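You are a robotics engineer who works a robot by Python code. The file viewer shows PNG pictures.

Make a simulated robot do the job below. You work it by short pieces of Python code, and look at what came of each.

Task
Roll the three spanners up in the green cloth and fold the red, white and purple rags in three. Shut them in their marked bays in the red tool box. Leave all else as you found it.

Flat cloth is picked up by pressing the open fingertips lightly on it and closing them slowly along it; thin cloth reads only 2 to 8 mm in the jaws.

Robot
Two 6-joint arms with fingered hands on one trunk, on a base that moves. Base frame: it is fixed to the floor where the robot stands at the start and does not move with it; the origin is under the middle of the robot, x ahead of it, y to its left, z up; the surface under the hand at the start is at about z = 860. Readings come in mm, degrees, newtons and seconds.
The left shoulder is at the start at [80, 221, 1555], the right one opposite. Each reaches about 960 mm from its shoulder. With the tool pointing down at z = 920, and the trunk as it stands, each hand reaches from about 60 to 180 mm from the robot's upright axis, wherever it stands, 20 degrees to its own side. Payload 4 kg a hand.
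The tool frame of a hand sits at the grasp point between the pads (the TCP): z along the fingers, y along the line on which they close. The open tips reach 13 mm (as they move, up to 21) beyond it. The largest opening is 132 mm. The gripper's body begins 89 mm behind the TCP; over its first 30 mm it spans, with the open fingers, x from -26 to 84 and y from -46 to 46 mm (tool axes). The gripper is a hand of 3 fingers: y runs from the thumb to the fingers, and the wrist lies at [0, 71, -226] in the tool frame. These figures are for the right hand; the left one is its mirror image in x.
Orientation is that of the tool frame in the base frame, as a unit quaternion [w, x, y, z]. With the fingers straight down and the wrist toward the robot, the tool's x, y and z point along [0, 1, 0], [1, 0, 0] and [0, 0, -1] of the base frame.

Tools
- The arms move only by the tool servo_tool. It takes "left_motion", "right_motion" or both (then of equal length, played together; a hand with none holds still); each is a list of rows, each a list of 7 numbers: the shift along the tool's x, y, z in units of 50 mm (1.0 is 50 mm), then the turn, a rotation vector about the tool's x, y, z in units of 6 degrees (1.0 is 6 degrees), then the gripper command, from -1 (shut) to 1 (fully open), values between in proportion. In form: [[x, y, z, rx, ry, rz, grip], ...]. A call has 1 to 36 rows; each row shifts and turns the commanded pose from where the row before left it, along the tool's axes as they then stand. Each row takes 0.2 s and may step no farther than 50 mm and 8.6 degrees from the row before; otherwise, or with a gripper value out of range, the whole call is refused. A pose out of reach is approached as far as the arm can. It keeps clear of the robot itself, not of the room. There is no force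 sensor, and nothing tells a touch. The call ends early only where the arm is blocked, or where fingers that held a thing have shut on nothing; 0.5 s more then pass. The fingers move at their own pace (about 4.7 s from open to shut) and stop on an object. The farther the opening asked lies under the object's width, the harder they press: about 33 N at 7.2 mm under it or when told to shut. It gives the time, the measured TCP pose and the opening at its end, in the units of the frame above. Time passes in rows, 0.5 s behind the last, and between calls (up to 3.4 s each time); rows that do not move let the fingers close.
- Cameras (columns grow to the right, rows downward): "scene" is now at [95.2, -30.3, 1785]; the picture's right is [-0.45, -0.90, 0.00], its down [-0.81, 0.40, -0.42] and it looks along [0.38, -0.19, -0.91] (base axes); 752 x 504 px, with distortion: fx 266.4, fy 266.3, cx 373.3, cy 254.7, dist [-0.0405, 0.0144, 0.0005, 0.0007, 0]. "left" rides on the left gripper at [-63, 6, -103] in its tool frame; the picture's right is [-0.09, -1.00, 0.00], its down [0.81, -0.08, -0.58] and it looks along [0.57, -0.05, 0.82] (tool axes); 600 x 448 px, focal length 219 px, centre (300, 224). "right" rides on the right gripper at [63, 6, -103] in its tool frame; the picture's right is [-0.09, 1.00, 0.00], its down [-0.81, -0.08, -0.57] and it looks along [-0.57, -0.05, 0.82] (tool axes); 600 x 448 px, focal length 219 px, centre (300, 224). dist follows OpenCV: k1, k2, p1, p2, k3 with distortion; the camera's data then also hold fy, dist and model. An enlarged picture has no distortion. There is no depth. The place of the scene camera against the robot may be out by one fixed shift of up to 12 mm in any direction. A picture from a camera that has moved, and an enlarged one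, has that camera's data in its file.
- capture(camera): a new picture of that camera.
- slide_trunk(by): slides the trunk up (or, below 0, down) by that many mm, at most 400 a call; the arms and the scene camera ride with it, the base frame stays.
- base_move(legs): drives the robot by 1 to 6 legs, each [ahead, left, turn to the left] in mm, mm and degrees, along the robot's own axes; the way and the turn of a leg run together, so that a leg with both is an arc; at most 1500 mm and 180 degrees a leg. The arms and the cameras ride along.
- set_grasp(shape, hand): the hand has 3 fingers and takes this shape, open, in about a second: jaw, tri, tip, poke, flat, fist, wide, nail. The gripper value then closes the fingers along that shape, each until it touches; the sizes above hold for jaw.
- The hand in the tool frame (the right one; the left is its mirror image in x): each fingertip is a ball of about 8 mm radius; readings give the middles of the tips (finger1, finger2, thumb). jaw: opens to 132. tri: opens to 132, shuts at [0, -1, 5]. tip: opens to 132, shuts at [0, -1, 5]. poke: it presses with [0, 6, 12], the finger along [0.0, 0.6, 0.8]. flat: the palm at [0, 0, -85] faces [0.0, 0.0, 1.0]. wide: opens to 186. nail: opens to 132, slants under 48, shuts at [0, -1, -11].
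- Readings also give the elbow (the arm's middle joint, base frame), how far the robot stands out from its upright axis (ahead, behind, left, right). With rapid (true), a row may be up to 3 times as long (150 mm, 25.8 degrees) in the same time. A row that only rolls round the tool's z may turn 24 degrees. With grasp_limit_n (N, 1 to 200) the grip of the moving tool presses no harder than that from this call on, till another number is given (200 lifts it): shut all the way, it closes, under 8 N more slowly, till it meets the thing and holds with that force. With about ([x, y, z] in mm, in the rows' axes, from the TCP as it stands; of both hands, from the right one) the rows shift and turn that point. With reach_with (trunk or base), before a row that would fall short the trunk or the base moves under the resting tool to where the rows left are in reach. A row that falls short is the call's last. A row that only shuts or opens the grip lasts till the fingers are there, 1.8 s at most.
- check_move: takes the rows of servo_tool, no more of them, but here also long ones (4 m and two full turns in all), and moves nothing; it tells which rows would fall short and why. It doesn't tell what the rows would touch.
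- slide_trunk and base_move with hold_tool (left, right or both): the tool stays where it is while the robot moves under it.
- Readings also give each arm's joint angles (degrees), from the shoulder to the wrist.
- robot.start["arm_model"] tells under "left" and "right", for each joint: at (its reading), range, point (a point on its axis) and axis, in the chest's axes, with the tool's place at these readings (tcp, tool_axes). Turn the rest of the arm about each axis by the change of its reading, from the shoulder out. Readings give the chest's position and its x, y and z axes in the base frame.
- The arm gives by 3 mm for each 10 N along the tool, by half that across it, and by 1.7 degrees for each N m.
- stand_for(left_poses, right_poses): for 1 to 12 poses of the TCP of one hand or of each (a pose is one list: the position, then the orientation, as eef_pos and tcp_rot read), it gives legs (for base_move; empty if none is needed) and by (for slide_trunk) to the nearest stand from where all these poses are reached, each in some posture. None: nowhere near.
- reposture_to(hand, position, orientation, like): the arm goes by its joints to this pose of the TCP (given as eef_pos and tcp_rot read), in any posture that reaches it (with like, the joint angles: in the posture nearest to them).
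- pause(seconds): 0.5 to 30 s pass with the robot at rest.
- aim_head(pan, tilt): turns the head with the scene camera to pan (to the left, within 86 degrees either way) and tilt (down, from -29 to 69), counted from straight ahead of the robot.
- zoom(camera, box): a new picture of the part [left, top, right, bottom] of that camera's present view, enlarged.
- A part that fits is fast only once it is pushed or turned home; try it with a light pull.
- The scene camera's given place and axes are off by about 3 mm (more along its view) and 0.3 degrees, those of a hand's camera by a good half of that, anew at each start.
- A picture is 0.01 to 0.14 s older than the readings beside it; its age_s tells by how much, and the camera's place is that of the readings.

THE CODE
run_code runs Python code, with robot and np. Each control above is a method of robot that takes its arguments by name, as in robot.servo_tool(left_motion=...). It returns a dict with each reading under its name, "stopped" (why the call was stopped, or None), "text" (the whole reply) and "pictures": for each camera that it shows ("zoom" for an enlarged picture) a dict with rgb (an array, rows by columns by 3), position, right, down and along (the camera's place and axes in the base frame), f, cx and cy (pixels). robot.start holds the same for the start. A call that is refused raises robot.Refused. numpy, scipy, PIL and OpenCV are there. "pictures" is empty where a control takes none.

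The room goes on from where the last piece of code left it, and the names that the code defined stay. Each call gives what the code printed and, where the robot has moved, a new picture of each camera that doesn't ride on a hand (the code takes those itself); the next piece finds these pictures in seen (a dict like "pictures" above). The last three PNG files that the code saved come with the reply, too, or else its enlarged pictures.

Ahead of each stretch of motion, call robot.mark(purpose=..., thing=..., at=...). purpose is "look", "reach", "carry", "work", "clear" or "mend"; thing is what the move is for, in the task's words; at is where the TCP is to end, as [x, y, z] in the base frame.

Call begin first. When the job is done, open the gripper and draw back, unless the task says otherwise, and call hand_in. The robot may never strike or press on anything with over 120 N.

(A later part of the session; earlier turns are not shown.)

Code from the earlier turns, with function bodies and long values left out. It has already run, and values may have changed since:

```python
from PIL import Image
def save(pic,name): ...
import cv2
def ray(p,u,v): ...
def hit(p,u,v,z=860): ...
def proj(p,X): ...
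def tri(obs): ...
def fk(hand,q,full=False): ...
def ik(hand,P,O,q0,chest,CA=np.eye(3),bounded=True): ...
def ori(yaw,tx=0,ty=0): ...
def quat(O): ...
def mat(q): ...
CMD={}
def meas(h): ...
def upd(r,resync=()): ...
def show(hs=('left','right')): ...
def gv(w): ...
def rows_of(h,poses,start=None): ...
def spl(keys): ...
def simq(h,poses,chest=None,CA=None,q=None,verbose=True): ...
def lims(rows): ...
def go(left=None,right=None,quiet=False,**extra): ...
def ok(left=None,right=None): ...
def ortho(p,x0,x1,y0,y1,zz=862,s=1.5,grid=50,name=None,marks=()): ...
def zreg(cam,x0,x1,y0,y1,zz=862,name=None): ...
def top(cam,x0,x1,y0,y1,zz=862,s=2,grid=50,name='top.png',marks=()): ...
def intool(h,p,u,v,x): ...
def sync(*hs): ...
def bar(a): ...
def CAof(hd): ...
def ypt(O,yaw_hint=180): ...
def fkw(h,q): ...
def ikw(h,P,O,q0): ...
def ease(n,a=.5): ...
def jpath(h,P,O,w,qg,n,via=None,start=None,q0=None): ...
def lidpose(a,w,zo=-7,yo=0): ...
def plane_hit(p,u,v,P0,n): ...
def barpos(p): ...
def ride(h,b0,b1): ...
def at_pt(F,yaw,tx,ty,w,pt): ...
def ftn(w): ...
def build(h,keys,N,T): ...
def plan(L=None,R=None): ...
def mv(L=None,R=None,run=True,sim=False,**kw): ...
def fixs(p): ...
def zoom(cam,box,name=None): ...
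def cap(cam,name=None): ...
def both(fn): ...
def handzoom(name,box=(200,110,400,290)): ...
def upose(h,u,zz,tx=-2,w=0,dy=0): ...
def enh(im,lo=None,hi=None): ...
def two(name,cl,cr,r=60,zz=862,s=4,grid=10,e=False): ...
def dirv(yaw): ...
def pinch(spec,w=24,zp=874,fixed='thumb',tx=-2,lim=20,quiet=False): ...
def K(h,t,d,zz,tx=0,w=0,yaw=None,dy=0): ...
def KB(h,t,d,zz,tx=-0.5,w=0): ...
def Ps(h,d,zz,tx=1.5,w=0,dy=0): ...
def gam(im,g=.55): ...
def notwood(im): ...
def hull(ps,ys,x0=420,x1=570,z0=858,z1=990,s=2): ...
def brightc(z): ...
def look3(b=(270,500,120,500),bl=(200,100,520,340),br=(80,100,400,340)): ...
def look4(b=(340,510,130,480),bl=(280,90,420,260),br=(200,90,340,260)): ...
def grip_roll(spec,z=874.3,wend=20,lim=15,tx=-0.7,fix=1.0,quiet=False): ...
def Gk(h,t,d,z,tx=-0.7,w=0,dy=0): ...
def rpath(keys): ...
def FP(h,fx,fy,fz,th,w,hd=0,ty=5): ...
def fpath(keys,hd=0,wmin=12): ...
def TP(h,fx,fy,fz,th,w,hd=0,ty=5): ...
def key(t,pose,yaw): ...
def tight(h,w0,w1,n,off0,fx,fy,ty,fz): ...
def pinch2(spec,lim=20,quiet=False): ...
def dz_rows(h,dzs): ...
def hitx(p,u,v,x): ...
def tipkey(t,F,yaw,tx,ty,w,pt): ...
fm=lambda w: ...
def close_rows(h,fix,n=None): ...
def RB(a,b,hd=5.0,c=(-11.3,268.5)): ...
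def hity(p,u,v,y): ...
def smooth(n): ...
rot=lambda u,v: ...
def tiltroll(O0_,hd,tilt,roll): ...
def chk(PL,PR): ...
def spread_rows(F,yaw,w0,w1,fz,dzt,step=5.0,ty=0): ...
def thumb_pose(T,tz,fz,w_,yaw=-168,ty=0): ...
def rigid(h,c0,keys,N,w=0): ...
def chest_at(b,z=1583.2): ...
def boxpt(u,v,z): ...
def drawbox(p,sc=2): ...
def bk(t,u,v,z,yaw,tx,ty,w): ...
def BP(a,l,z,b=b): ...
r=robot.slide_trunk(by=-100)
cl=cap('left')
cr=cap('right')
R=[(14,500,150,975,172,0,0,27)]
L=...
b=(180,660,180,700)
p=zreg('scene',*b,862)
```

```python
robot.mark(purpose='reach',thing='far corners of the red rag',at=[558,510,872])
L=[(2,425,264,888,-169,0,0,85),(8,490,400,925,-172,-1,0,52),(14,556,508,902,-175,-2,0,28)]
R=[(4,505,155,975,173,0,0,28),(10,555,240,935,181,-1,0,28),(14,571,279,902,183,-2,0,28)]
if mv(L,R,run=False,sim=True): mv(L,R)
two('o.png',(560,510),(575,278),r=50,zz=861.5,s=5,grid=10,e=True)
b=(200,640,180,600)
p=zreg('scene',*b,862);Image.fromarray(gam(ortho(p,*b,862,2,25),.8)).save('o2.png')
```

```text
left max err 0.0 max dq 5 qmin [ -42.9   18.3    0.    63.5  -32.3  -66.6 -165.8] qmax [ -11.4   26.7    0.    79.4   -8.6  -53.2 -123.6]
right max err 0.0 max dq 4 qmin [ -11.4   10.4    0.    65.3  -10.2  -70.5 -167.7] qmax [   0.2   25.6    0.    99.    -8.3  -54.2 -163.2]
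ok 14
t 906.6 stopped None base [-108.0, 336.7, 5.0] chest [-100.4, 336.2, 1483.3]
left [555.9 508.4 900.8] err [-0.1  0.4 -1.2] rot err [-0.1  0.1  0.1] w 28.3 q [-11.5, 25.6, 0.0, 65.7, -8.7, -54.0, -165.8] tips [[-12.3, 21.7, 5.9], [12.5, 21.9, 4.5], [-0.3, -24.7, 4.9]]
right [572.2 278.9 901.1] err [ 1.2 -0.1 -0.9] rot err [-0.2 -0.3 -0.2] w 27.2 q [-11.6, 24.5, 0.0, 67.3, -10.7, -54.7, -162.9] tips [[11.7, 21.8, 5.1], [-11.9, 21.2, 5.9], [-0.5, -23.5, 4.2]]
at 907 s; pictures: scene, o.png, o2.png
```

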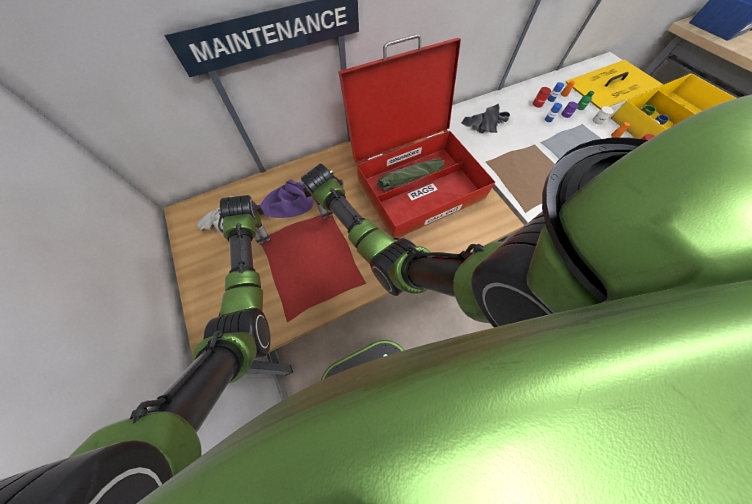

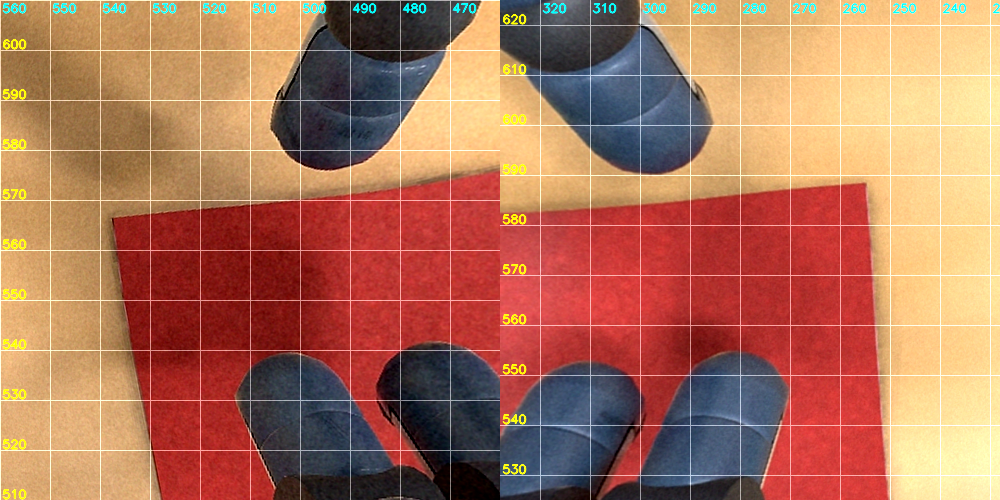

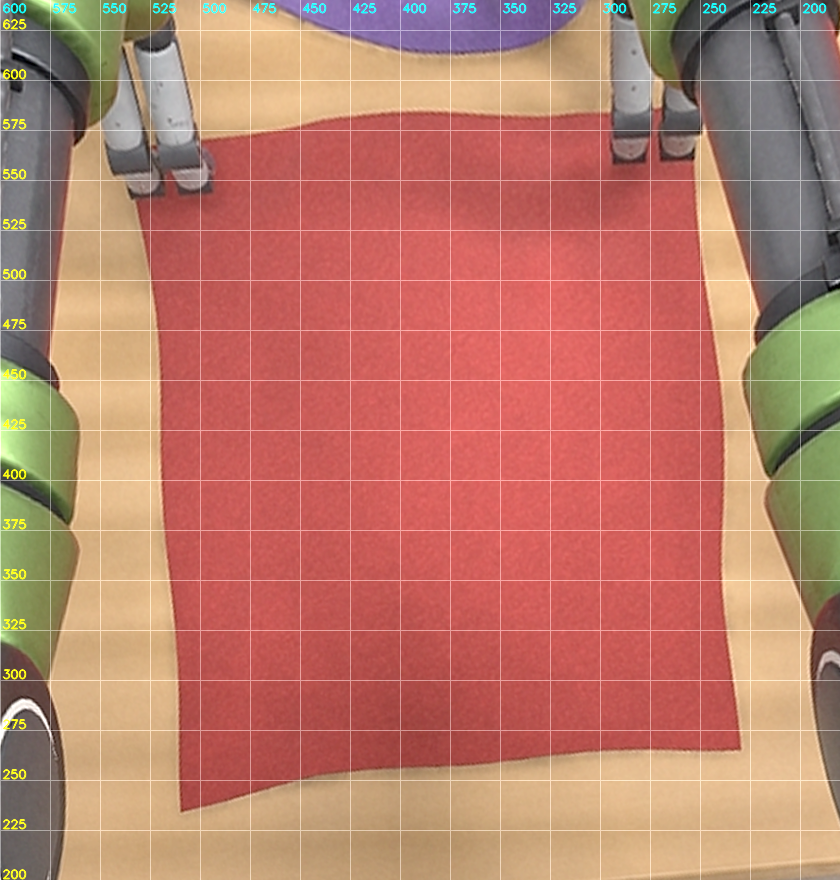

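```python
r=pinch2({'left':dict(x=558.5,y=511,yaw=-175,tx=-2,ty=0,w=28,z=872.6,fix=-1),'right':dict(x=575,y=279,yaw=184,tx=-2,ty=0,w=28,z=872.6,fix=-1)},lim=20)
handzoom('h.png',(230,120,370,250))
```

```text
t 909.2 stopped None base [-108.0, 336.7, 5.0] chest [-101.8, 335.6, 1483.4]
left [546.7 509.7 872.5] err [ 1.  -0.2 -0.1] rot err [-0.1 -0.2  0.1] w 11.8 q [-11.5, 24.5, 0.0, 62.4, -9.2, -49.6, -164.9] tips [[-12.0, 8.3, 2.4], [11.9, 8.0, 1.0], [0.1, -4.8, -0.4]]
right [564.  278.2 873.1] err [1.8 0.1 0.5] rot err [ 0.1  0.1 -0.2] w 10.0 q [-11.5, 24.0, 0.0, 63.4, -10.1, -50.5, -163.3] tips [[11.4, 7.6, 2.9], [-12.4, 8.7, 3.1], [-0.3, -5.8, -0.7]]
at 909 s; pictures: scene, h.png
```

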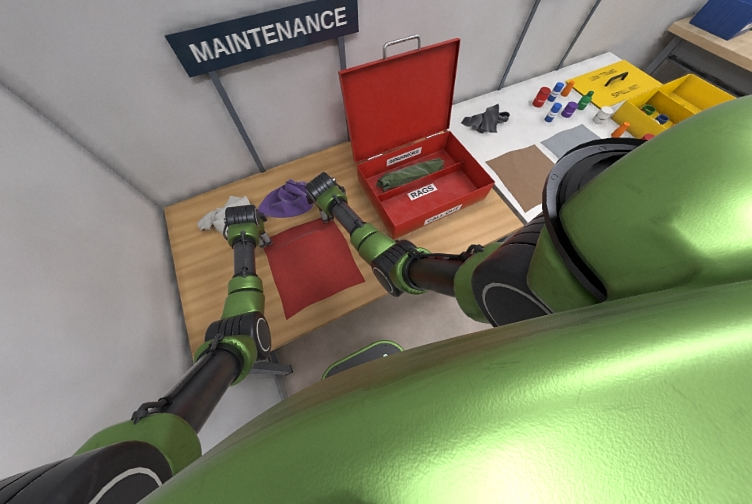

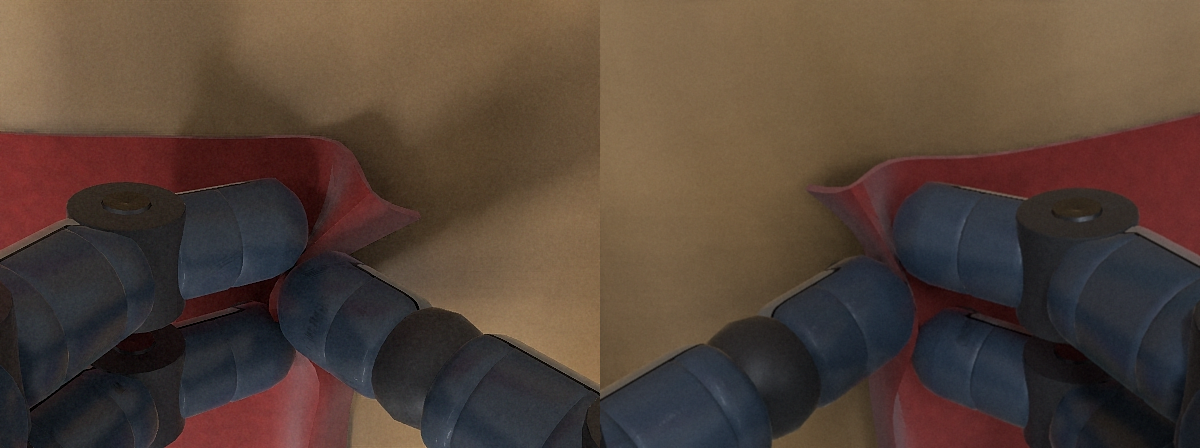

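```python
a=zoom('left',(265,150,345,230))['rgb'];c=zoom('right',(255,150,335,230))['rgb']
Image.fromarray(np.hstack([gam(a,.5),gam(c,.5)])).save('h.png')
b=(500,620,230,560)
p=zreg('scene',*b,862);Image.fromarray(gam(ortho(p,*b,862,3,25),.8)).save('o2.png')
```

```text
at 909 s; pictures: h.png, o2.png
```

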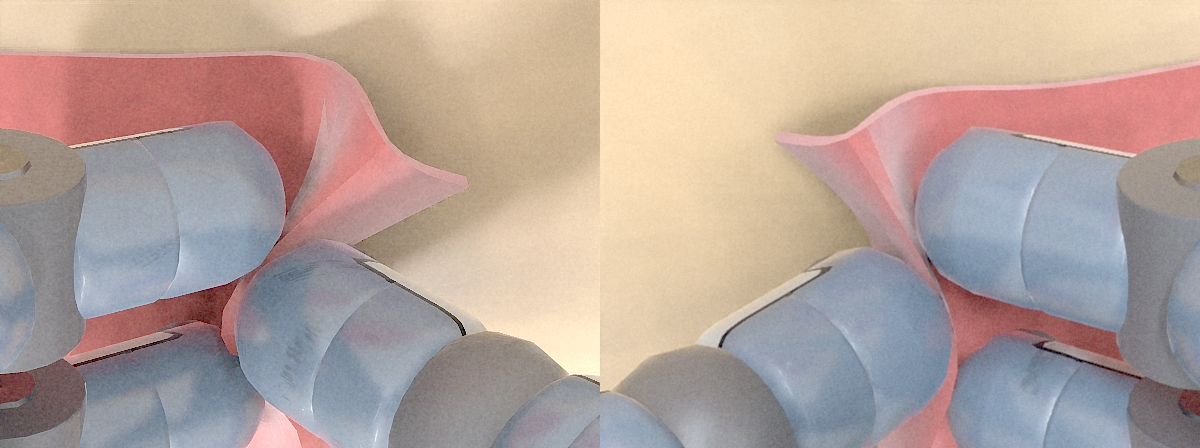

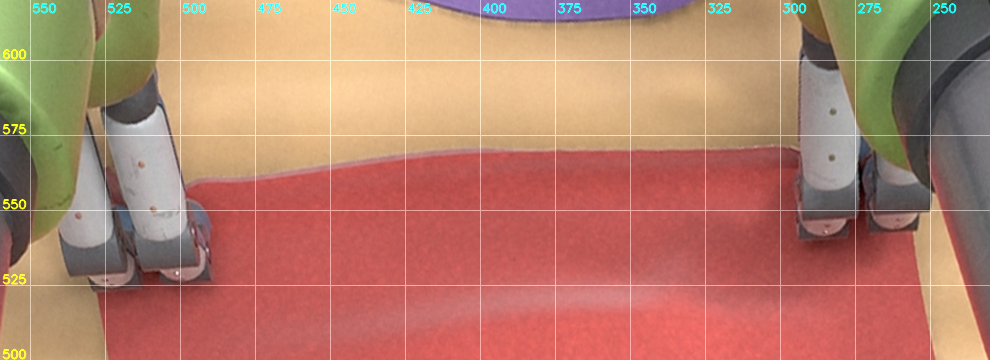

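```python
robot.mark(purpose='work',thing='red rag, far third',at=[380,497,882])
RL0=CMD['left'][0].copy();RR0=CMD['right'][0].copy();dv=np.array([np.cos(np.radians(4.8)),np.sin(np.radians(4.8)),0])
def fk(P0,t,d,z,yaw,tx,w,ty=0,lat=0): 
    p=P0+dv*d+np.array([-dv[1],dv[0],0])*lat;return (t,p[0],p[1],z,yaw,tx,ty,w)
L=[fk(RL0,2,-3,882,-175,-1,0),fk(RL0,6,-35,920,-175,2,0)]
R=[fk(RR0,2,-3,882,184,-1,0),fk(RR0,6,-35,920,184,2,0)]
if mv(L,R,run=False): mv(L,R)
a=zoom('left',(200,100,400,280))['rgb'];c=zoom('right',(200,100,400,280))['rgb']
Image.fromarray(np.hstack([gam(a,.6),gam(c,.6)])).save('h.png')
```

```text
ok 6
t 911.0 stopped None base [-108.0, 336.7, 5.0] chest [-101.9, 335.6, 1483.3]
left [511.3 506.5 918.9] err [ 0.5 -0.4 -1.1] rot err [-0.   0.1  0.1] w 10.9 q [-12.7, 15.6, 0.0, 82.7, -10.0, -57.4, -165.1] tips [[-11.9, 7.9, 3.5], [12.0, 7.6, 3.4], [0.1, -4.8, -0.4]]
right [528.4 275.1 918.4] err [ 1.1 -0.1 -1.6] rot err [ 0.1  0.1 -0.2] w 8.2 q [-12.8, 14.9, 0.0, 83.5, -11.1, -57.6, -163.3] tips [[11.4, 7.6, 2.9], [-12.1, 9.1, 4.1], [0.3, -6.0, 1.1]]
at 911 s; pictures: scene, h.png
```

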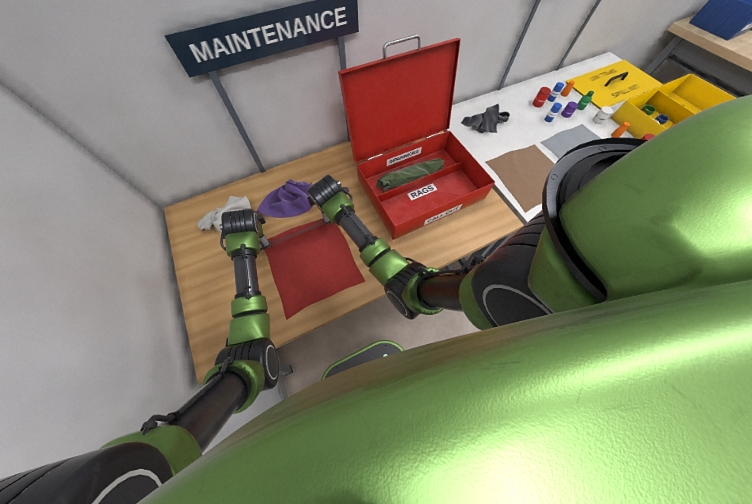

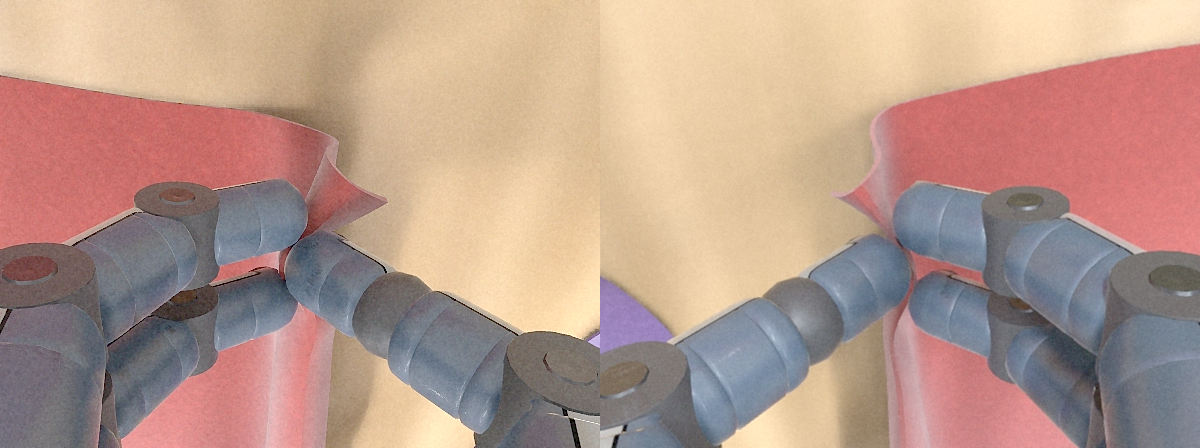

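```python
L=[fk(RL0,3,-72,944,-175,5,0),fk(RL0,6,-115,938,-175,9,0),fk(RL0,9,-155,906,-175,13,0),fk(RL0,12,-171,885,-175,15,0)]
R=[fk(RR0,3,-72,944,184,5,0),fk(RR0,6,-115,938,184,9,0),fk(RR0,9,-155,906,184,13,0),fk(RR0,12,-171,885,184,15,0)]
if mv(L,R,run=False,sim=True): mv(L,R)
def lookf(b=(220,520,200,560),zz=864,bl=(180,100,460,300),br=(140,100,420,300),s=2.4):
    a=zoom('left',bl)['rgb'];c=zoom('right',br)['rgb']
    Image.fromarray(np.hstack([gam(a,.6),gam(c,.6)])).save('h.png')
    p=zreg('scene',*b,zz);Image.fromarray(gam(ortho(p,*b,zz,s,25),.8)).save('o2.png')
lookf()
```

```text
Traceback (most recent call last):
  File "code59", line 22, in mv
    for h,p in ps.items(): simq(h,p,verbose=False)
                           ~~~~^^^^^^^^^^^^^^^^^^^
  File "code5", line 33, in simq
    q2,e=ik(h,p,o,q,chest,CA);out.append((e,np.abs(q2-q).max(),q2));q=q2
         ~~^^^^^^^^^^^^^^^^^^
  File "code4", line 28, in ik
    s=least_squares(f,x0,bounds=(rg[:,0],rg[:,1]) if bounded else (-np.inf,np.inf))
  File "code4", line 25, in f
    q=np.zeros(7);q[IDX]=x;p,o=fk(hand,q)
                               ~~^^^^^^^^
TypeError: fk() missing 5 required positional arguments: 'd', 'z', 'yaw', 'tx', and 'w'
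at 911 s; pictures: none, as the robot has not moved
```

```python
import linecache
fkey=fk
src=''.join(linecache.getlines('code4'))
exec(src[src.index('def fk'):src.index('from scipy.optimize')])
L=[fkey(RL0,3,-72,944,-175,5,0),fkey(RL0,6,-115,938,-175,9,0),fkey(RL0,9,-155,906,-175,13,0),fkey(RL0,12,-171,885,-175,15,0)]
R=[fkey(RR0,3,-72,944,184,5,0),fkey(RR0,6,-115,938,184,9,0),fkey(RR0,9,-155,906,184,13,0),fkey(RR0,12,-171,885,184,15,0)]
if mv(L,R,run=False,sim=True): mv(L,R)
def lookf(b=(220,520,200,560),zz=864,bl=(180,100,460,300),br=(140,100,420,300),s=2.4):
    a=zoom('left',bl)['rgb'];c=zoom('right',br)['rgb']
    Image.fromarray(np.hstack([gam(a,.6),gam(c,.6)])).save('h.png')
    p=zreg('scene',*b,zz);Image.fromarray(gam(ortho(p,*b,zz,s,25),.8)).save('o2.png')
lookf()
```

```text
left max err 0.0 max dq 4 qmin [ -20.   -11.4    0.    86.8  -24.7  -59.9 -165.2] qmax [ -13.    13.7    0.   105.1  -10.2  -41.7 -149.4]
right max err 0.0 max dq 4 qmin [ -20.7  -11.9    0.    87.7  -26.7  -60.4 -163.7] qmax [ -13.1   13.1    0.   105.6  -11.2  -42.5 -146.7]
ok 12
t 914.2 stopped None base [-108.0, 336.7, 5.0] chest [-103.9, 335.4, 1483.3]
left [375.3 495.  884.1] err [ 0.  -0.6 -0.9] rot err [-0.1  0.4  0.1] w 7.5 q [-20.1, -11.6, 0.0, 104.0, -24.6, -42.1, -149.3] tips [[-11.5, 6.7, 2.8], [11.7, 6.2, 3.3], [-0.2, -5.0, 0.1]]
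right [392.8 263.9 883.8] err [ 1.   0.1 -1.2] rot err [ 0.1  0.1 -0.1] w 7.5 q [-20.9, -12.1, 0.0, 104.3, -27.1, -42.5, -146.2] tips [[11.8, 7.6, 2.8], [-12.1, 9.1, 4.1], [0.3, -6.0, 1.1]]
at 915 s; pictures: scene, h.png, o2.png
```

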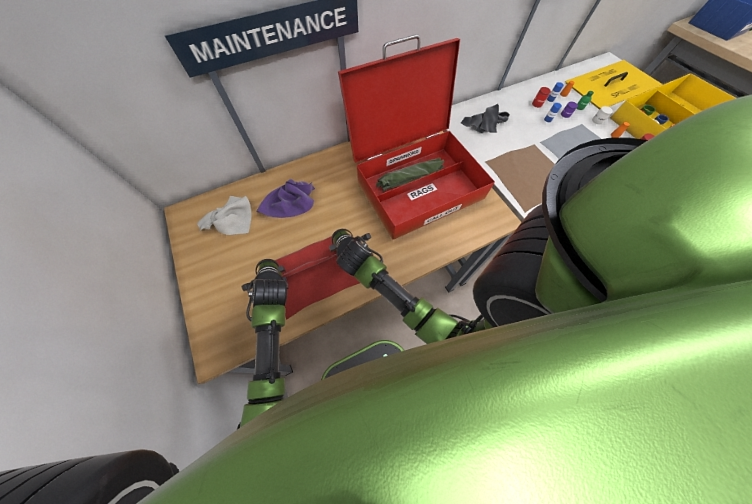

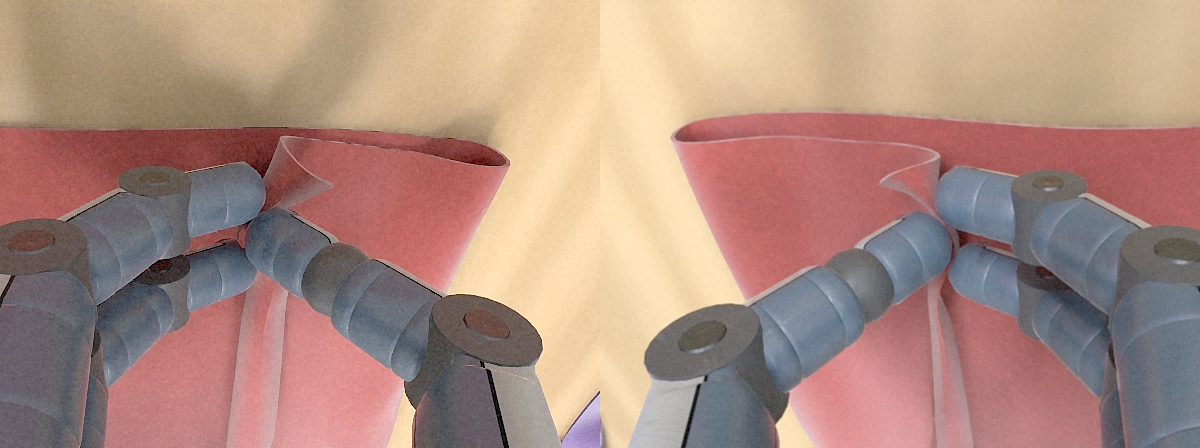

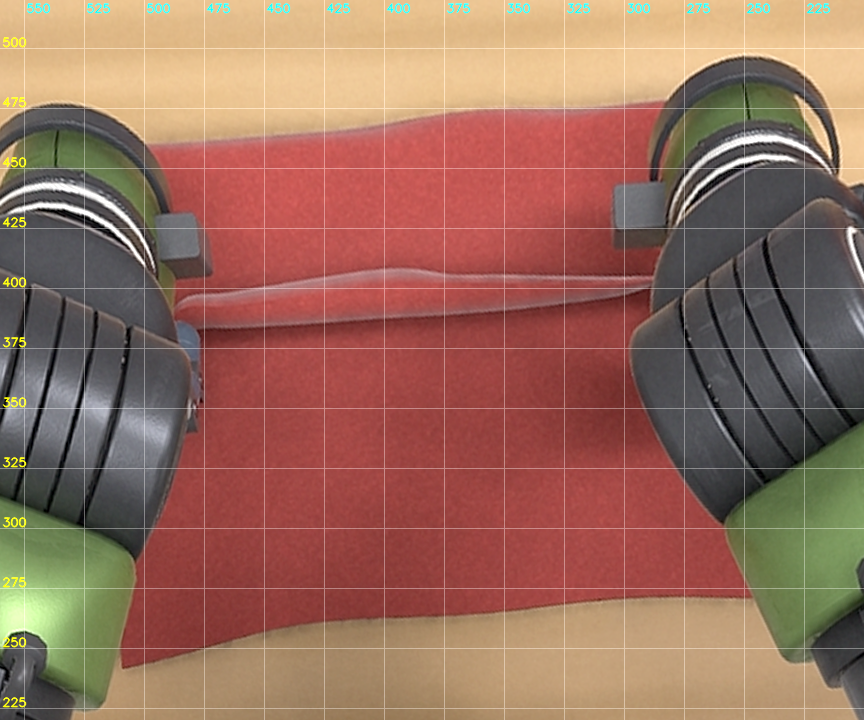

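```python
L=[fkey(RL0,2,-163,898,-175,15,0),fkey(RL0,4,-154,896,-175,15,0),fkey(RL0,6,-157,882,-175,15,0),fkey(RL0,9,-160,881.5,-175,14,17),fkey(RL0,15,-203,881.5,-175,10,18),fkey(RL0,19,-250,910,-175,3,26)]
R=[fkey(RR0,2,-160,898,184,15,0),fkey(RR0,4,-148,896,184,15,0),fkey(RR0,6,-151,882,184,15,0),fkey(RR0,9,-154,881.5,184,14,17),fkey(RR0,15,-197,881.5,184,10,18),fkey(RR0,19,-248,910,184,3,26)]
# flow on to the near corners
L+=[(23,256,482,900,-175,-2,0,30)];R+=[(23,283,254,900,184,-2,0,30)]
if mv(L,R,run=False,sim=True): mv(L,R)
lookf(bl=(180,60,560,340),br=(40,60,420,340))
two('o.png',(260,485),(285,255),r=50,zz=861.5,s=5,grid=10,e=True)
```

```text
left max err 0.0 max dq 4 qmin [ -24.7  -19.1    0.   101.1  -23.8  -63.8 -154.6] qmax [ -18.8   -8.8    0.   117.4  -16.5  -41.  -150.5]
right max err 0.0 max dq 4 qmin [ -23.8  -18.3    0.   100.7  -25.5  -64.1 -152.6] qmax [ -19.1   -8.5    0.   117.1  -16.7  -41.7 -148.3]
ok 23
t 920.4 stopped None base [-108.0, 336.7, 5.0] chest [-104.4, 335.4, 1483.3]
left [256.  481.4 899.3] err [ 0.  -0.6 -0.7] rot err [-0.1  0.1  0.2] w 29.4 q [-25.1, -19.6, 0.0, 117.6, -16.9, -63.8, -152.1] tips [[-12.8, 22.2, 4.8], [11.3, 23.6, 4.6], [-0.2, -24.2, 3.8]]
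right [283.6 254.1 898.6] err [ 0.6  0.1 -1.4] rot err [ 0.1 -0.2 -0.1] w 27.8 q [-24.2, -18.9, 0.0, 116.9, -17.2, -63.6, -151.6] tips [[11.9, 22.9, 5.8], [-11.3, 22.3, 6.4], [-0.2, -23.9, 5.6]]
at 920 s; pictures: scene, h.png, o2.png, o.png
```

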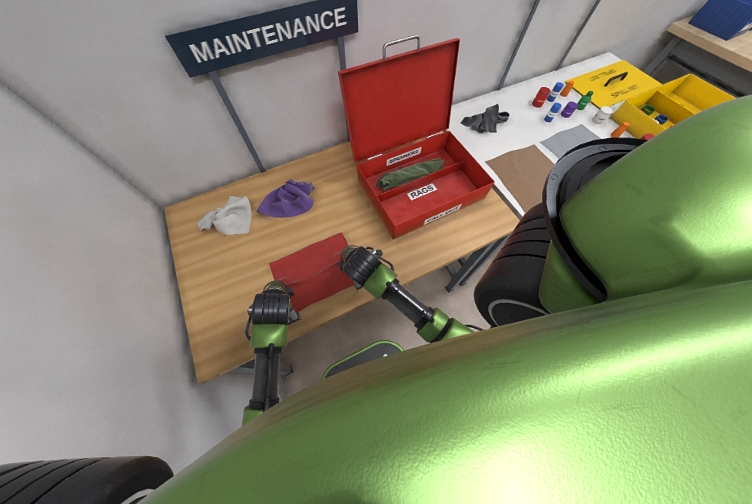

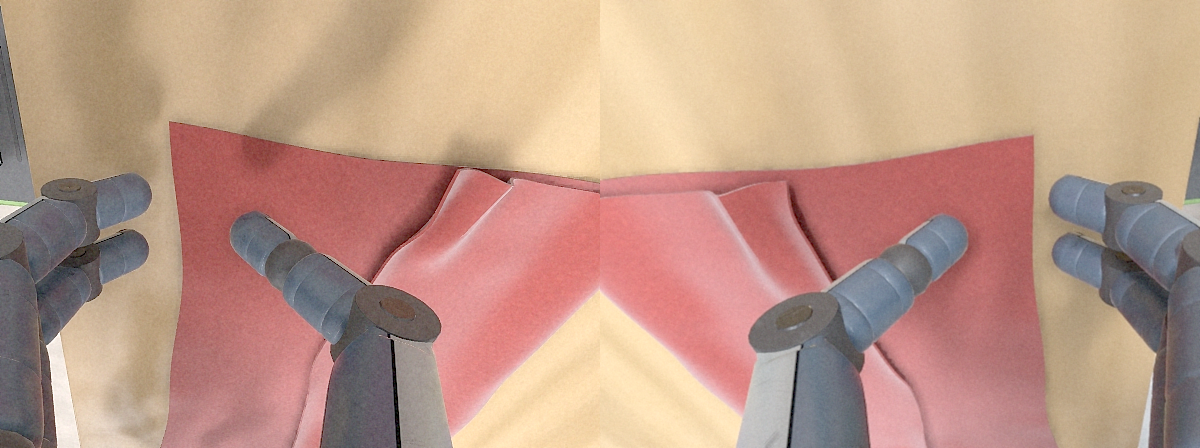

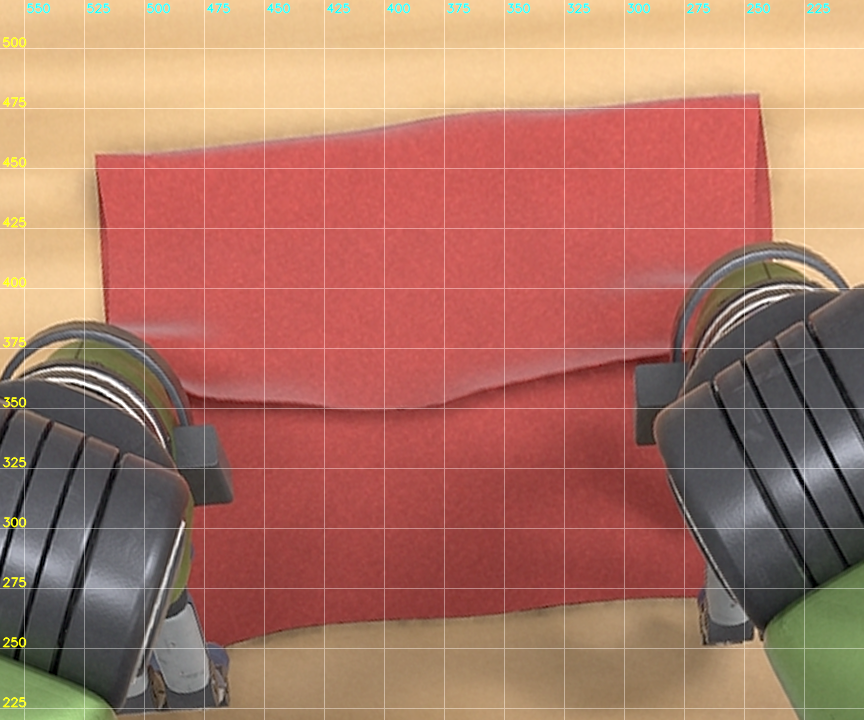

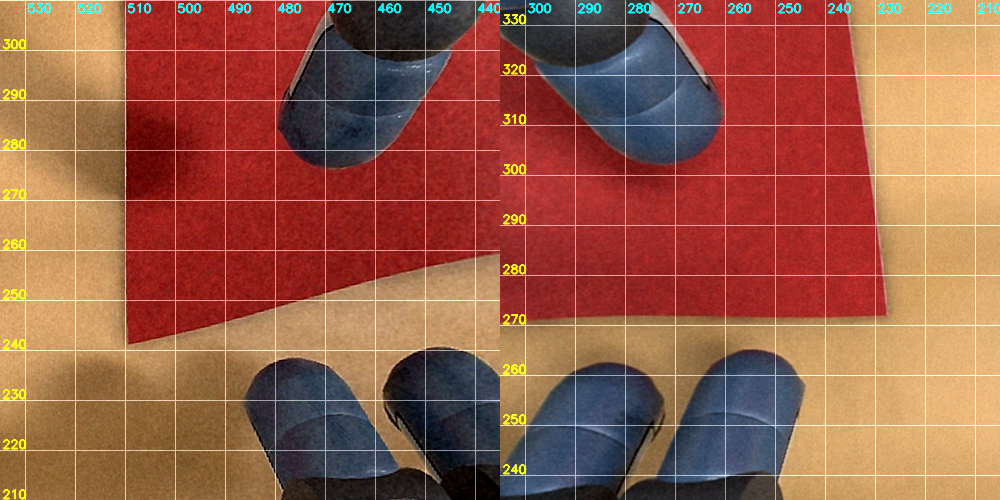

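```python
robot.mark(purpose='reach',thing='near corners of the red rag',at=[260,485,872])
r=pinch2({'left':dict(x=260,y=486,yaw=-171,tx=-1,ty=0,w=30,z=872.8,fix=1),'right':dict(x=284,y=255,yaw=182,tx=-1,ty=0,w=30,z=873.0,fix=1)},lim=20)
a=zoom('left',(245,135,365,245))['rgb'];c=zoom('right',(235,135,355,245))['rgb']
Image.fromarray(np.hstack([gam(a,.5),gam(c,.5)])).save('h.png')
```

```text
t 923.2 stopped None base [-108.0, 336.7, 5.0] chest [-104.8, 335.5, 1483.4]
left [274.2 487.1 872.5] err [ 0.6 -1.1 -0.3] rot err [-0.2  0.2  0. ] w 10.6 q [-23.7, -17.4, 0.0, 111.3, -19.5, -59.9, -147.7] tips [[-12.1, 8.8, 2.8], [12.0, 9.4, 2.8], [-0.5, -6.0, 0.2]]
right [298.7 256.4 872.3] err [ 0.9  0.9 -0.7] rot err [ 0.1 -0.1 -0.1] w 7.2 q [-23.8, -17.0, 0.0, 110.9, -19.4, -59.4, -148.3] tips [[12.2, 6.2, 2.7], [-12.1, 5.8, 2.7], [-0.1, -4.9, 0.0]]
at 923 s; pictures: scene, h.png
```

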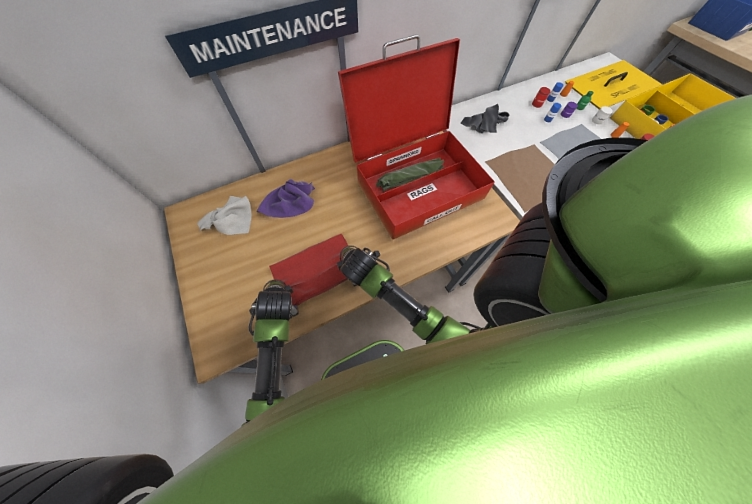

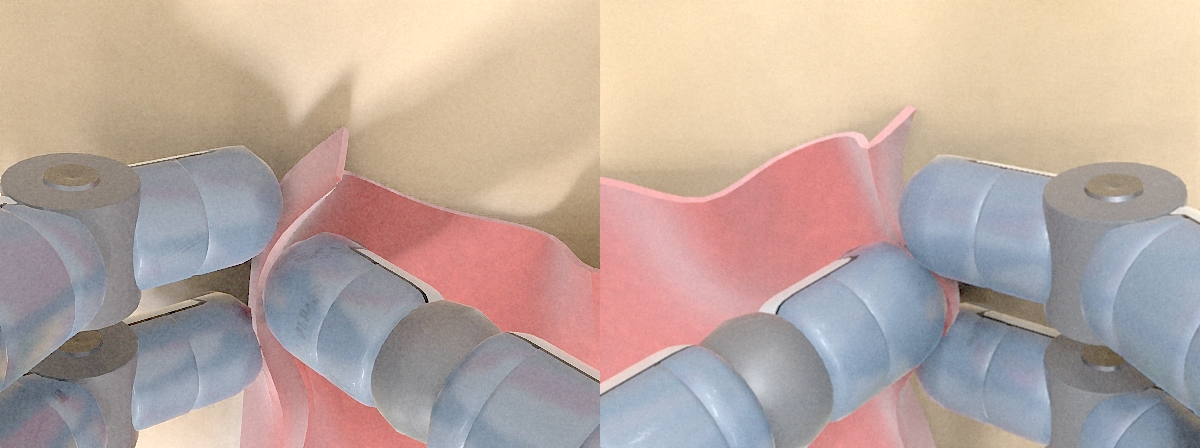

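```python
robot.mark(purpose='work',thing='red rag, near third',at=[425,499,884])
RL0=CMD['left'][0].copy();RR0=CMD['right'][0].copy()
L=[fkey(RL0,2,1,882,-171,-1,0),fkey(RL0,6,30,922,-173,-4,0),fkey(RL0,9,66,948,-174,-7,0),fkey(RL0,12,105,942,-175,-10,0),fkey(RL0,15,140,910,-175,-13,0,lat=-1),fkey(RL0,17,150,893,-175,-15,0,lat=-2)]
R=[fkey(RR0,2,1,882,182,-1,0),fkey(RR0,6,30,922,183,-4,0),fkey(RR0,9,66,948,184,-7,0),fkey(RR0,12,105,942,184,-10,0),fkey(RR0,15,140,910,184,-13,0),fkey(RR0,17,150,893,184,-15,0)]
if mv(L,R,run=False,sim=True): mv(L,R)
lookf(b=(280,540,200,560),bl=(100,80,420,320),br=(180,80,500,320))
```

```text
left max err 0.0 max dq 5 qmin [ -23.4  -17.     0.    83.1  -19.4  -77.9 -166.4] qmax [ -13.1   13.3    0.   114.2   -5.7  -60.3 -148.2]
right max err 0.0 max dq 5 qmin [ -23.2  -16.5    0.    82.5  -18.7  -78.  -165.5] qmax [ -12.8   13.7    0.   113.8   -6.1  -60.1 -149.3]
ok 17
t 927.4 stopped None base [-108.0, 336.7, 5.0] chest [-101.7, 335.7, 1483.3]
left [423.7 497.9 891.6] err [ 0.4 -0.8 -1.4] rot err [-0.1  0.2  0.1] w 9.7 q [-13.3, 12.5, 0.0, 84.5, -5.8, -72.7, -166.2] tips [[-12.8, 9.2, 4.1], [11.8, 7.4, 3.3], [-0.5, -6.0, 0.2]]
right [448.8 268.3 891.2] err [ 1.5  0.3 -1.8] rot err [-0.1  0.2  0. ] w 6.7 q [-13.0, 13.1, 0.0, 83.7, -6.2, -72.5, -165.3] tips [[12.1, 6.6, 3.5], [-12.1, 5.8, 2.7], [-0.1, -4.9, 0.0]]
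at 928 s; pictures: scene, h.png, o2.png
```

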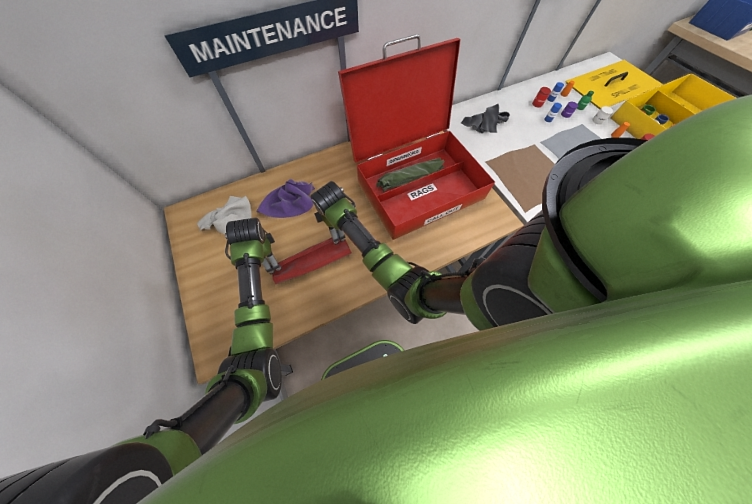

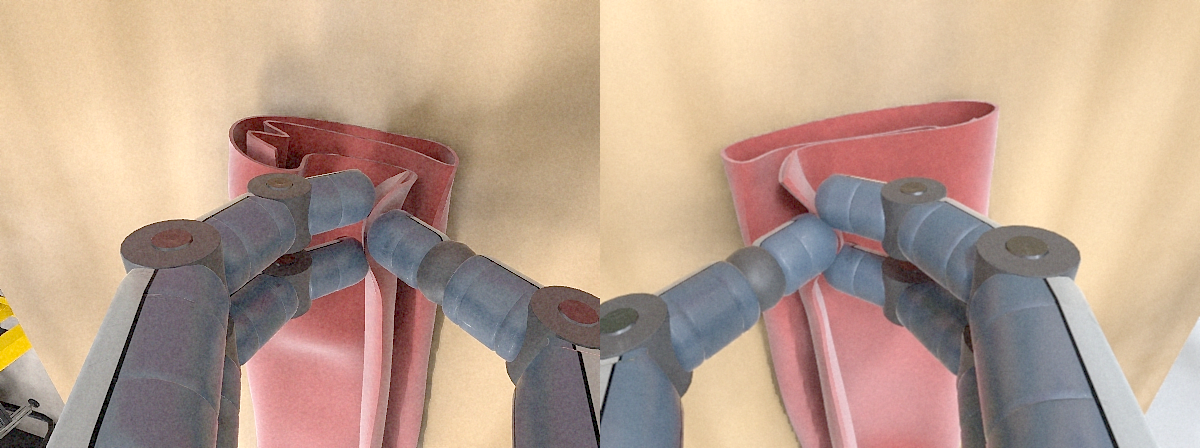

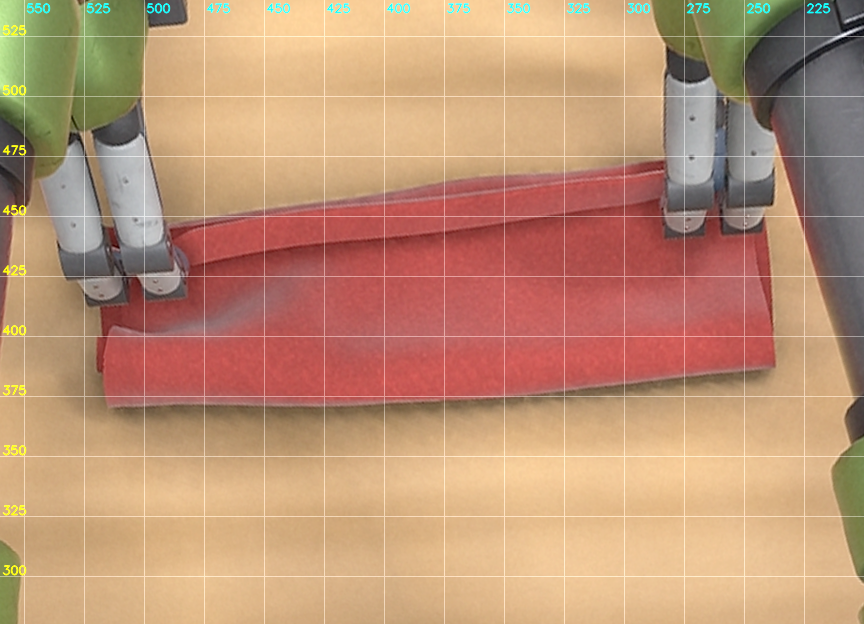

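```python
def side(cam,y0,x0,x1,z0=855,z1=915,s=5,hd=4.8,xr=400):
    p=cap(cam);t=np.tan(np.radians(hd))
    g=np.array([[x,y0+(x-xr)*t,z] for x in np.linspace(x0,x1,5) for z in(z0,z1)]);uv=proj(p,g);H,W=p['rgb'].shape[:2]
    lo=np.clip(uv.min(0)-3,0,[W-8,H-8]);hi=np.clip(uv.max(0)+3,lo+8,[W,H]);p=zoom(cam,[lo[0],lo[1],hi[0],hi[1]])
    W=int((x1-x0)*s);H=int((z1-z0)*s);X,Z=np.meshgrid(x0+(np.arange(W)+.5)/s,z1-(np.arange(H)+.5)/s)
    uv=proj(p,np.stack([X.ravel(),y0+(X.ravel()-xr)*t,Z.ravel()],1)).astype(np.float32)
    im=gam(cv2.remap(np.ascontiguousarray(p['rgb']).astype(np.uint8),uv[:,0].reshape(H,W),uv[:,1].reshape(H,W),cv2.INTER_CUBIC),.6)
    ov=im.copy()
    for x in range(int(np.ceil(x0/10))*10,int(x1),10): cv2.line(ov,(int((x-x0)*s),0),(int((x-x0)*s),H),(255,255,255),1)
    for z in range(int(np.ceil(z0/10))*10,int(z1),10): cv2.line(ov,(0,int((z1-z)*s)),(W,int((z1-z)*s)),(255,255,255),1)
    im=cv2.addWeighted(ov,.25,im,.75,0)
    for x in range(int(np.ceil(x0/10))*10,int(x1),10): cv2.putText(im,str(x),(int((x-x0)*s)+2,12),0,.4,(0,0,255),1,cv2.LINE_AA)
    for z in range(int(np.ceil(z0/10))*10,int(z1),10): cv2.putText(im,str(z),(2,int((z1-z)*s)-2),0,.4,(0,0,255),1,cv2.LINE_AA)
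    return im
Image.fromarray(np.vstack([side('left',518,350,490,845,915,6),side('right',239,350,490,845,915,6)])).save('h.png')
a=zoom('left',(200,125,360,245))['rgb'];c=zoom('right',(235,115,415,250))['rgb']
Image.fromarray(np.hstack([gam(a,.5),gam(c,.5)])).save('h2.png')
```

```text
at 928 s; pictures: h.png, h2.png
```

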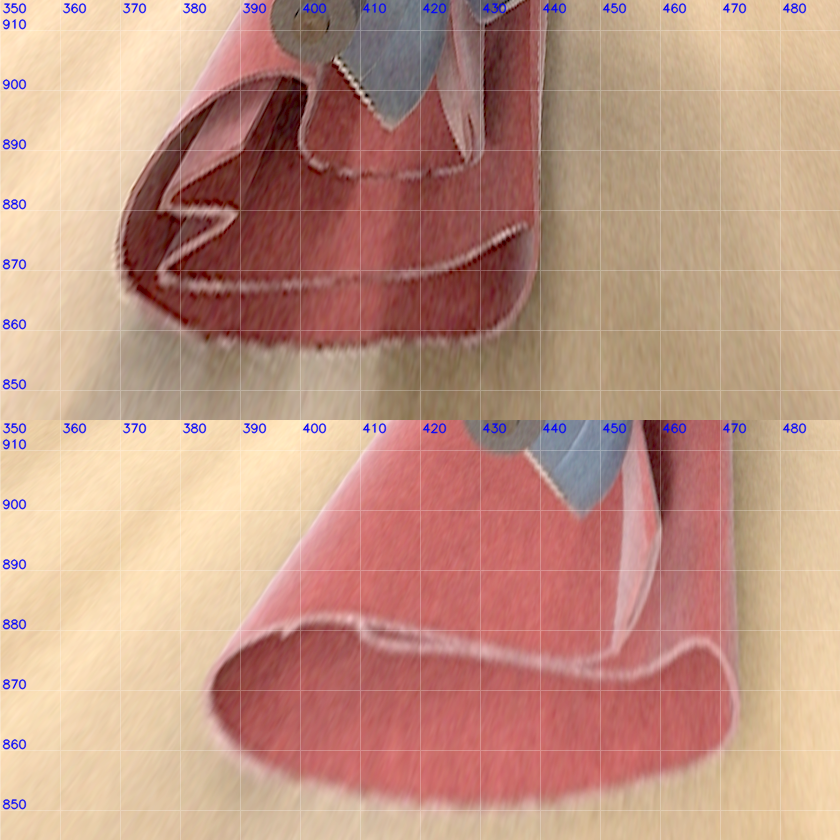

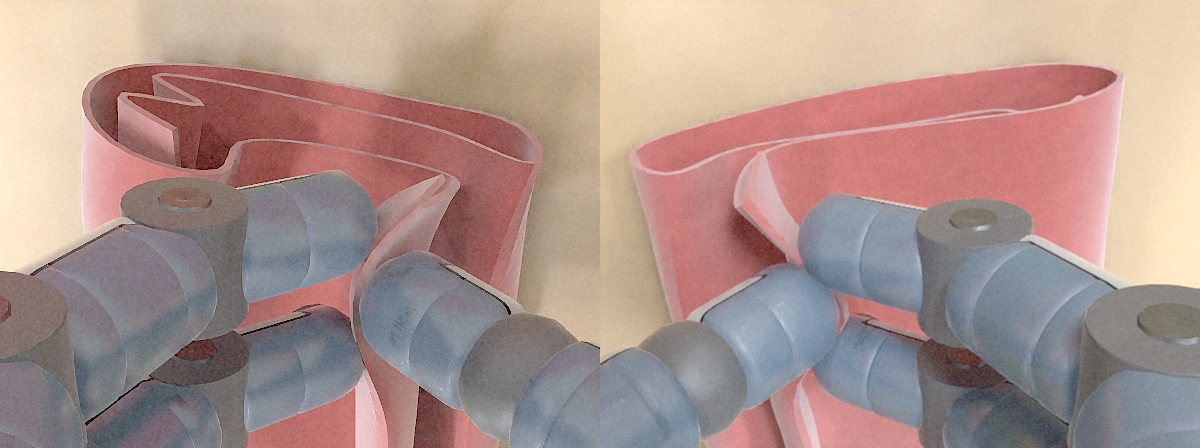

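```python
robot.mark(purpose='mend',thing='red rag, near third',at=[285,488,915])
L=[fkey(RL0,3,122,922,-175,-11,0,lat=-1),fkey(RL0,7,65,937,-174,-3,0),fkey(RL0,11,15,920,-173,4,0),fkey(RL0,13,-2,908,-173,6,0)]
R=[fkey(RR0,3,122,922,184,-11,0),fkey(RR0,7,65,937,184,-3,0),fkey(RR0,11,15,920,183,4,0),fkey(RR0,13,-2,908,183,6,0)]
if mv(L,R,run=False,sim=True): mv(L,R)
lookf(b=(240,500,200,560),bl=(240,60,560,320),br=(40,60,360,320))
```

```text
left max err 0.0 max dq 4 qmin [ -26.1  -21.6    0.    88.3  -23.8  -75.2 -166.3] qmax [ -13.5   11.     0.   118.7   -6.1  -56.9 -146.3]
right max err 0.0 max dq 4 qmin [ -26.1  -21.     0.    87.7  -23.9  -75.2 -165.2] qmax [ -13.2   11.4    0.   118.3   -6.5  -57.2 -146. ]
ok 13
t 931.5 stopped None base [-108.0, 336.7, 5.0] chest [-104.6, 335.4, 1483.3]
left [272.6 487.1 907. ] err [ 1.  -0.9 -1. ] rot err [-0. -0. -0.] w 7.9 q [-26.2, -21.7, 0.0, 118.6, -23.8, -56.8, -146.0] tips [[-12.8, 9.2, 4.1], [11.5, 8.0, 3.8], [-0.6, -5.9, 0.7]]
right [297.  256.  906.2] err [ 1.2  0.7 -1.8] rot err [ 0.  -0.2  0.1] w 6.6 q [-26.6, -21.1, 0.0, 118.0, -24.4, -56.9, -145.5] tips [[12.1, 6.6, 3.5], [-12.1, 5.8, 2.7], [-0.1, -4.9, 0.0]]
at 932 s; pictures: scene, h.png, o2.png
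```

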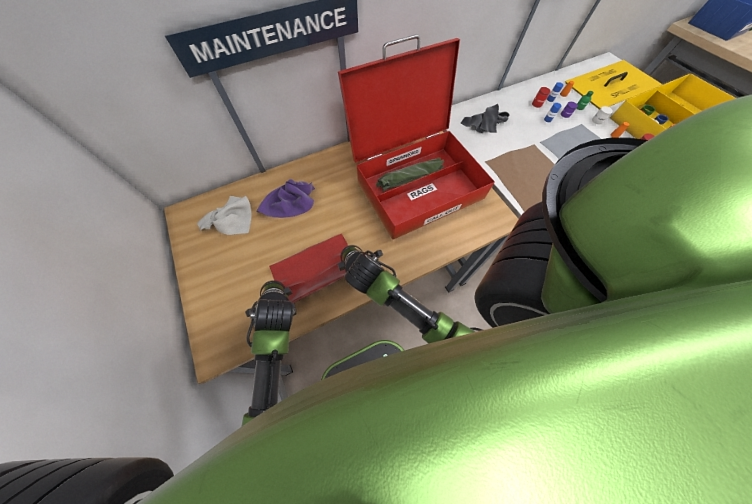

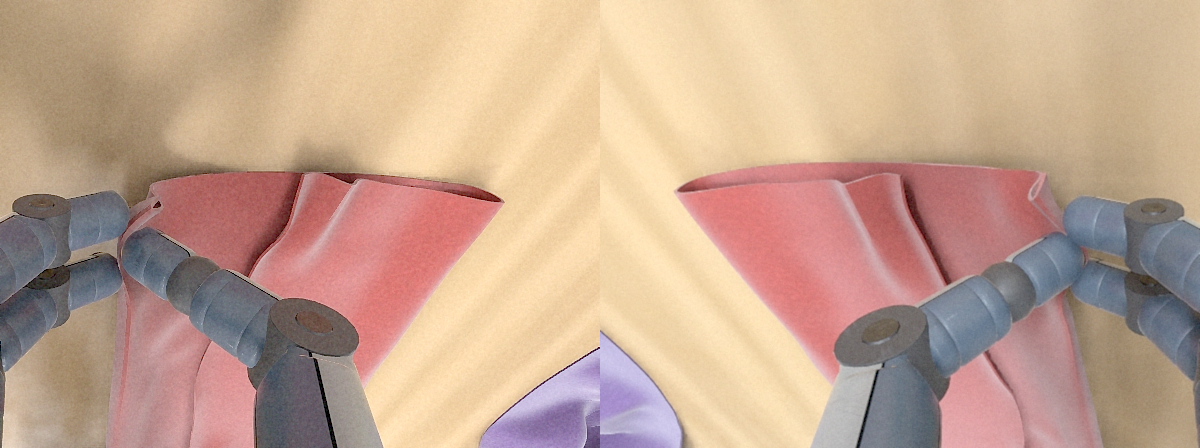

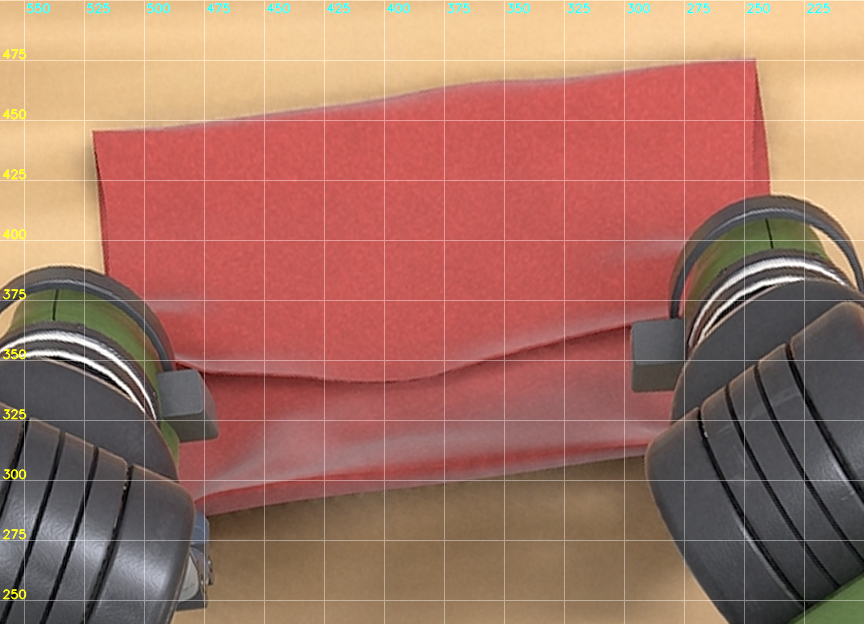

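```python
robot.mark(purpose='work',thing='red rag, near third',at=[412,497,888])
L=[fkey(RL0,4,25,911,-174,-8,0),fkey(RL0,8,65,914,-175,-18,0),fkey(RL0,12,108,906,-175,-23,0,lat=-1),fkey(RL0,16,137,889,-175,-23,0,lat=-2)]
R=[fkey(RR0,4,25,911,184,-8,0),fkey(RR0,8,66,914,185,-18,0),fkey(RR0,12,110,906,185,-23,0),fkey(RR0,16,141,889,185,-23,0)]
if mv(L,R,run=False,sim=True): mv(L,R)
lookf(b=(280,540,200,560),bl=(150,90,420,290),br=(180,90,450,290))
```

```text
left max err 0.0 max dq 5 qmin [ -23.8  -18.4    0.    77.9  -19.1  -83.2 -167.3] qmax [ -12.6   16.4    0.   117.2   -3.7  -61.2 -151.1]
right max err 0.0 max dq 5 qmin [ -23.8  -17.8    0.    76.3  -19.3  -83.  -167.4] qmax [ -12.1   17.6    0.   116.8   -3.6  -61.4 -150.8]
ok 16
t 935.2 stopped None base [-108.0, 336.7, 5.0] chest [-101.3, 335.7, 1483.3]
left [410.9 497.3 887.6] err [ 0.6 -0.3 -1.4] rot err [0.1 0.2 0.3] w 7.7 q [-12.7, 15.6, 0.0, 79.4, -3.9, -78.5, -166.9] tips [[-12.8, 9.2, 4.1], [12.6, 9.2, 4.0], [-0.6, -5.9, 0.7]]
right [439.8 268.  887.3] err [ 1.5  0.7 -1.7] rot err [ 0.1 -0.1 -0.1] w 6.6 q [-12.4, 16.7, 0.0, 77.8, -3.7, -77.7, -167.1] tips [[12.1, 6.6, 3.5], [-12.1, 5.8, 2.7], [-0.1, -4.9, 0.0]]
at 935 s; pictures: scene, h.png, o2.png
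```

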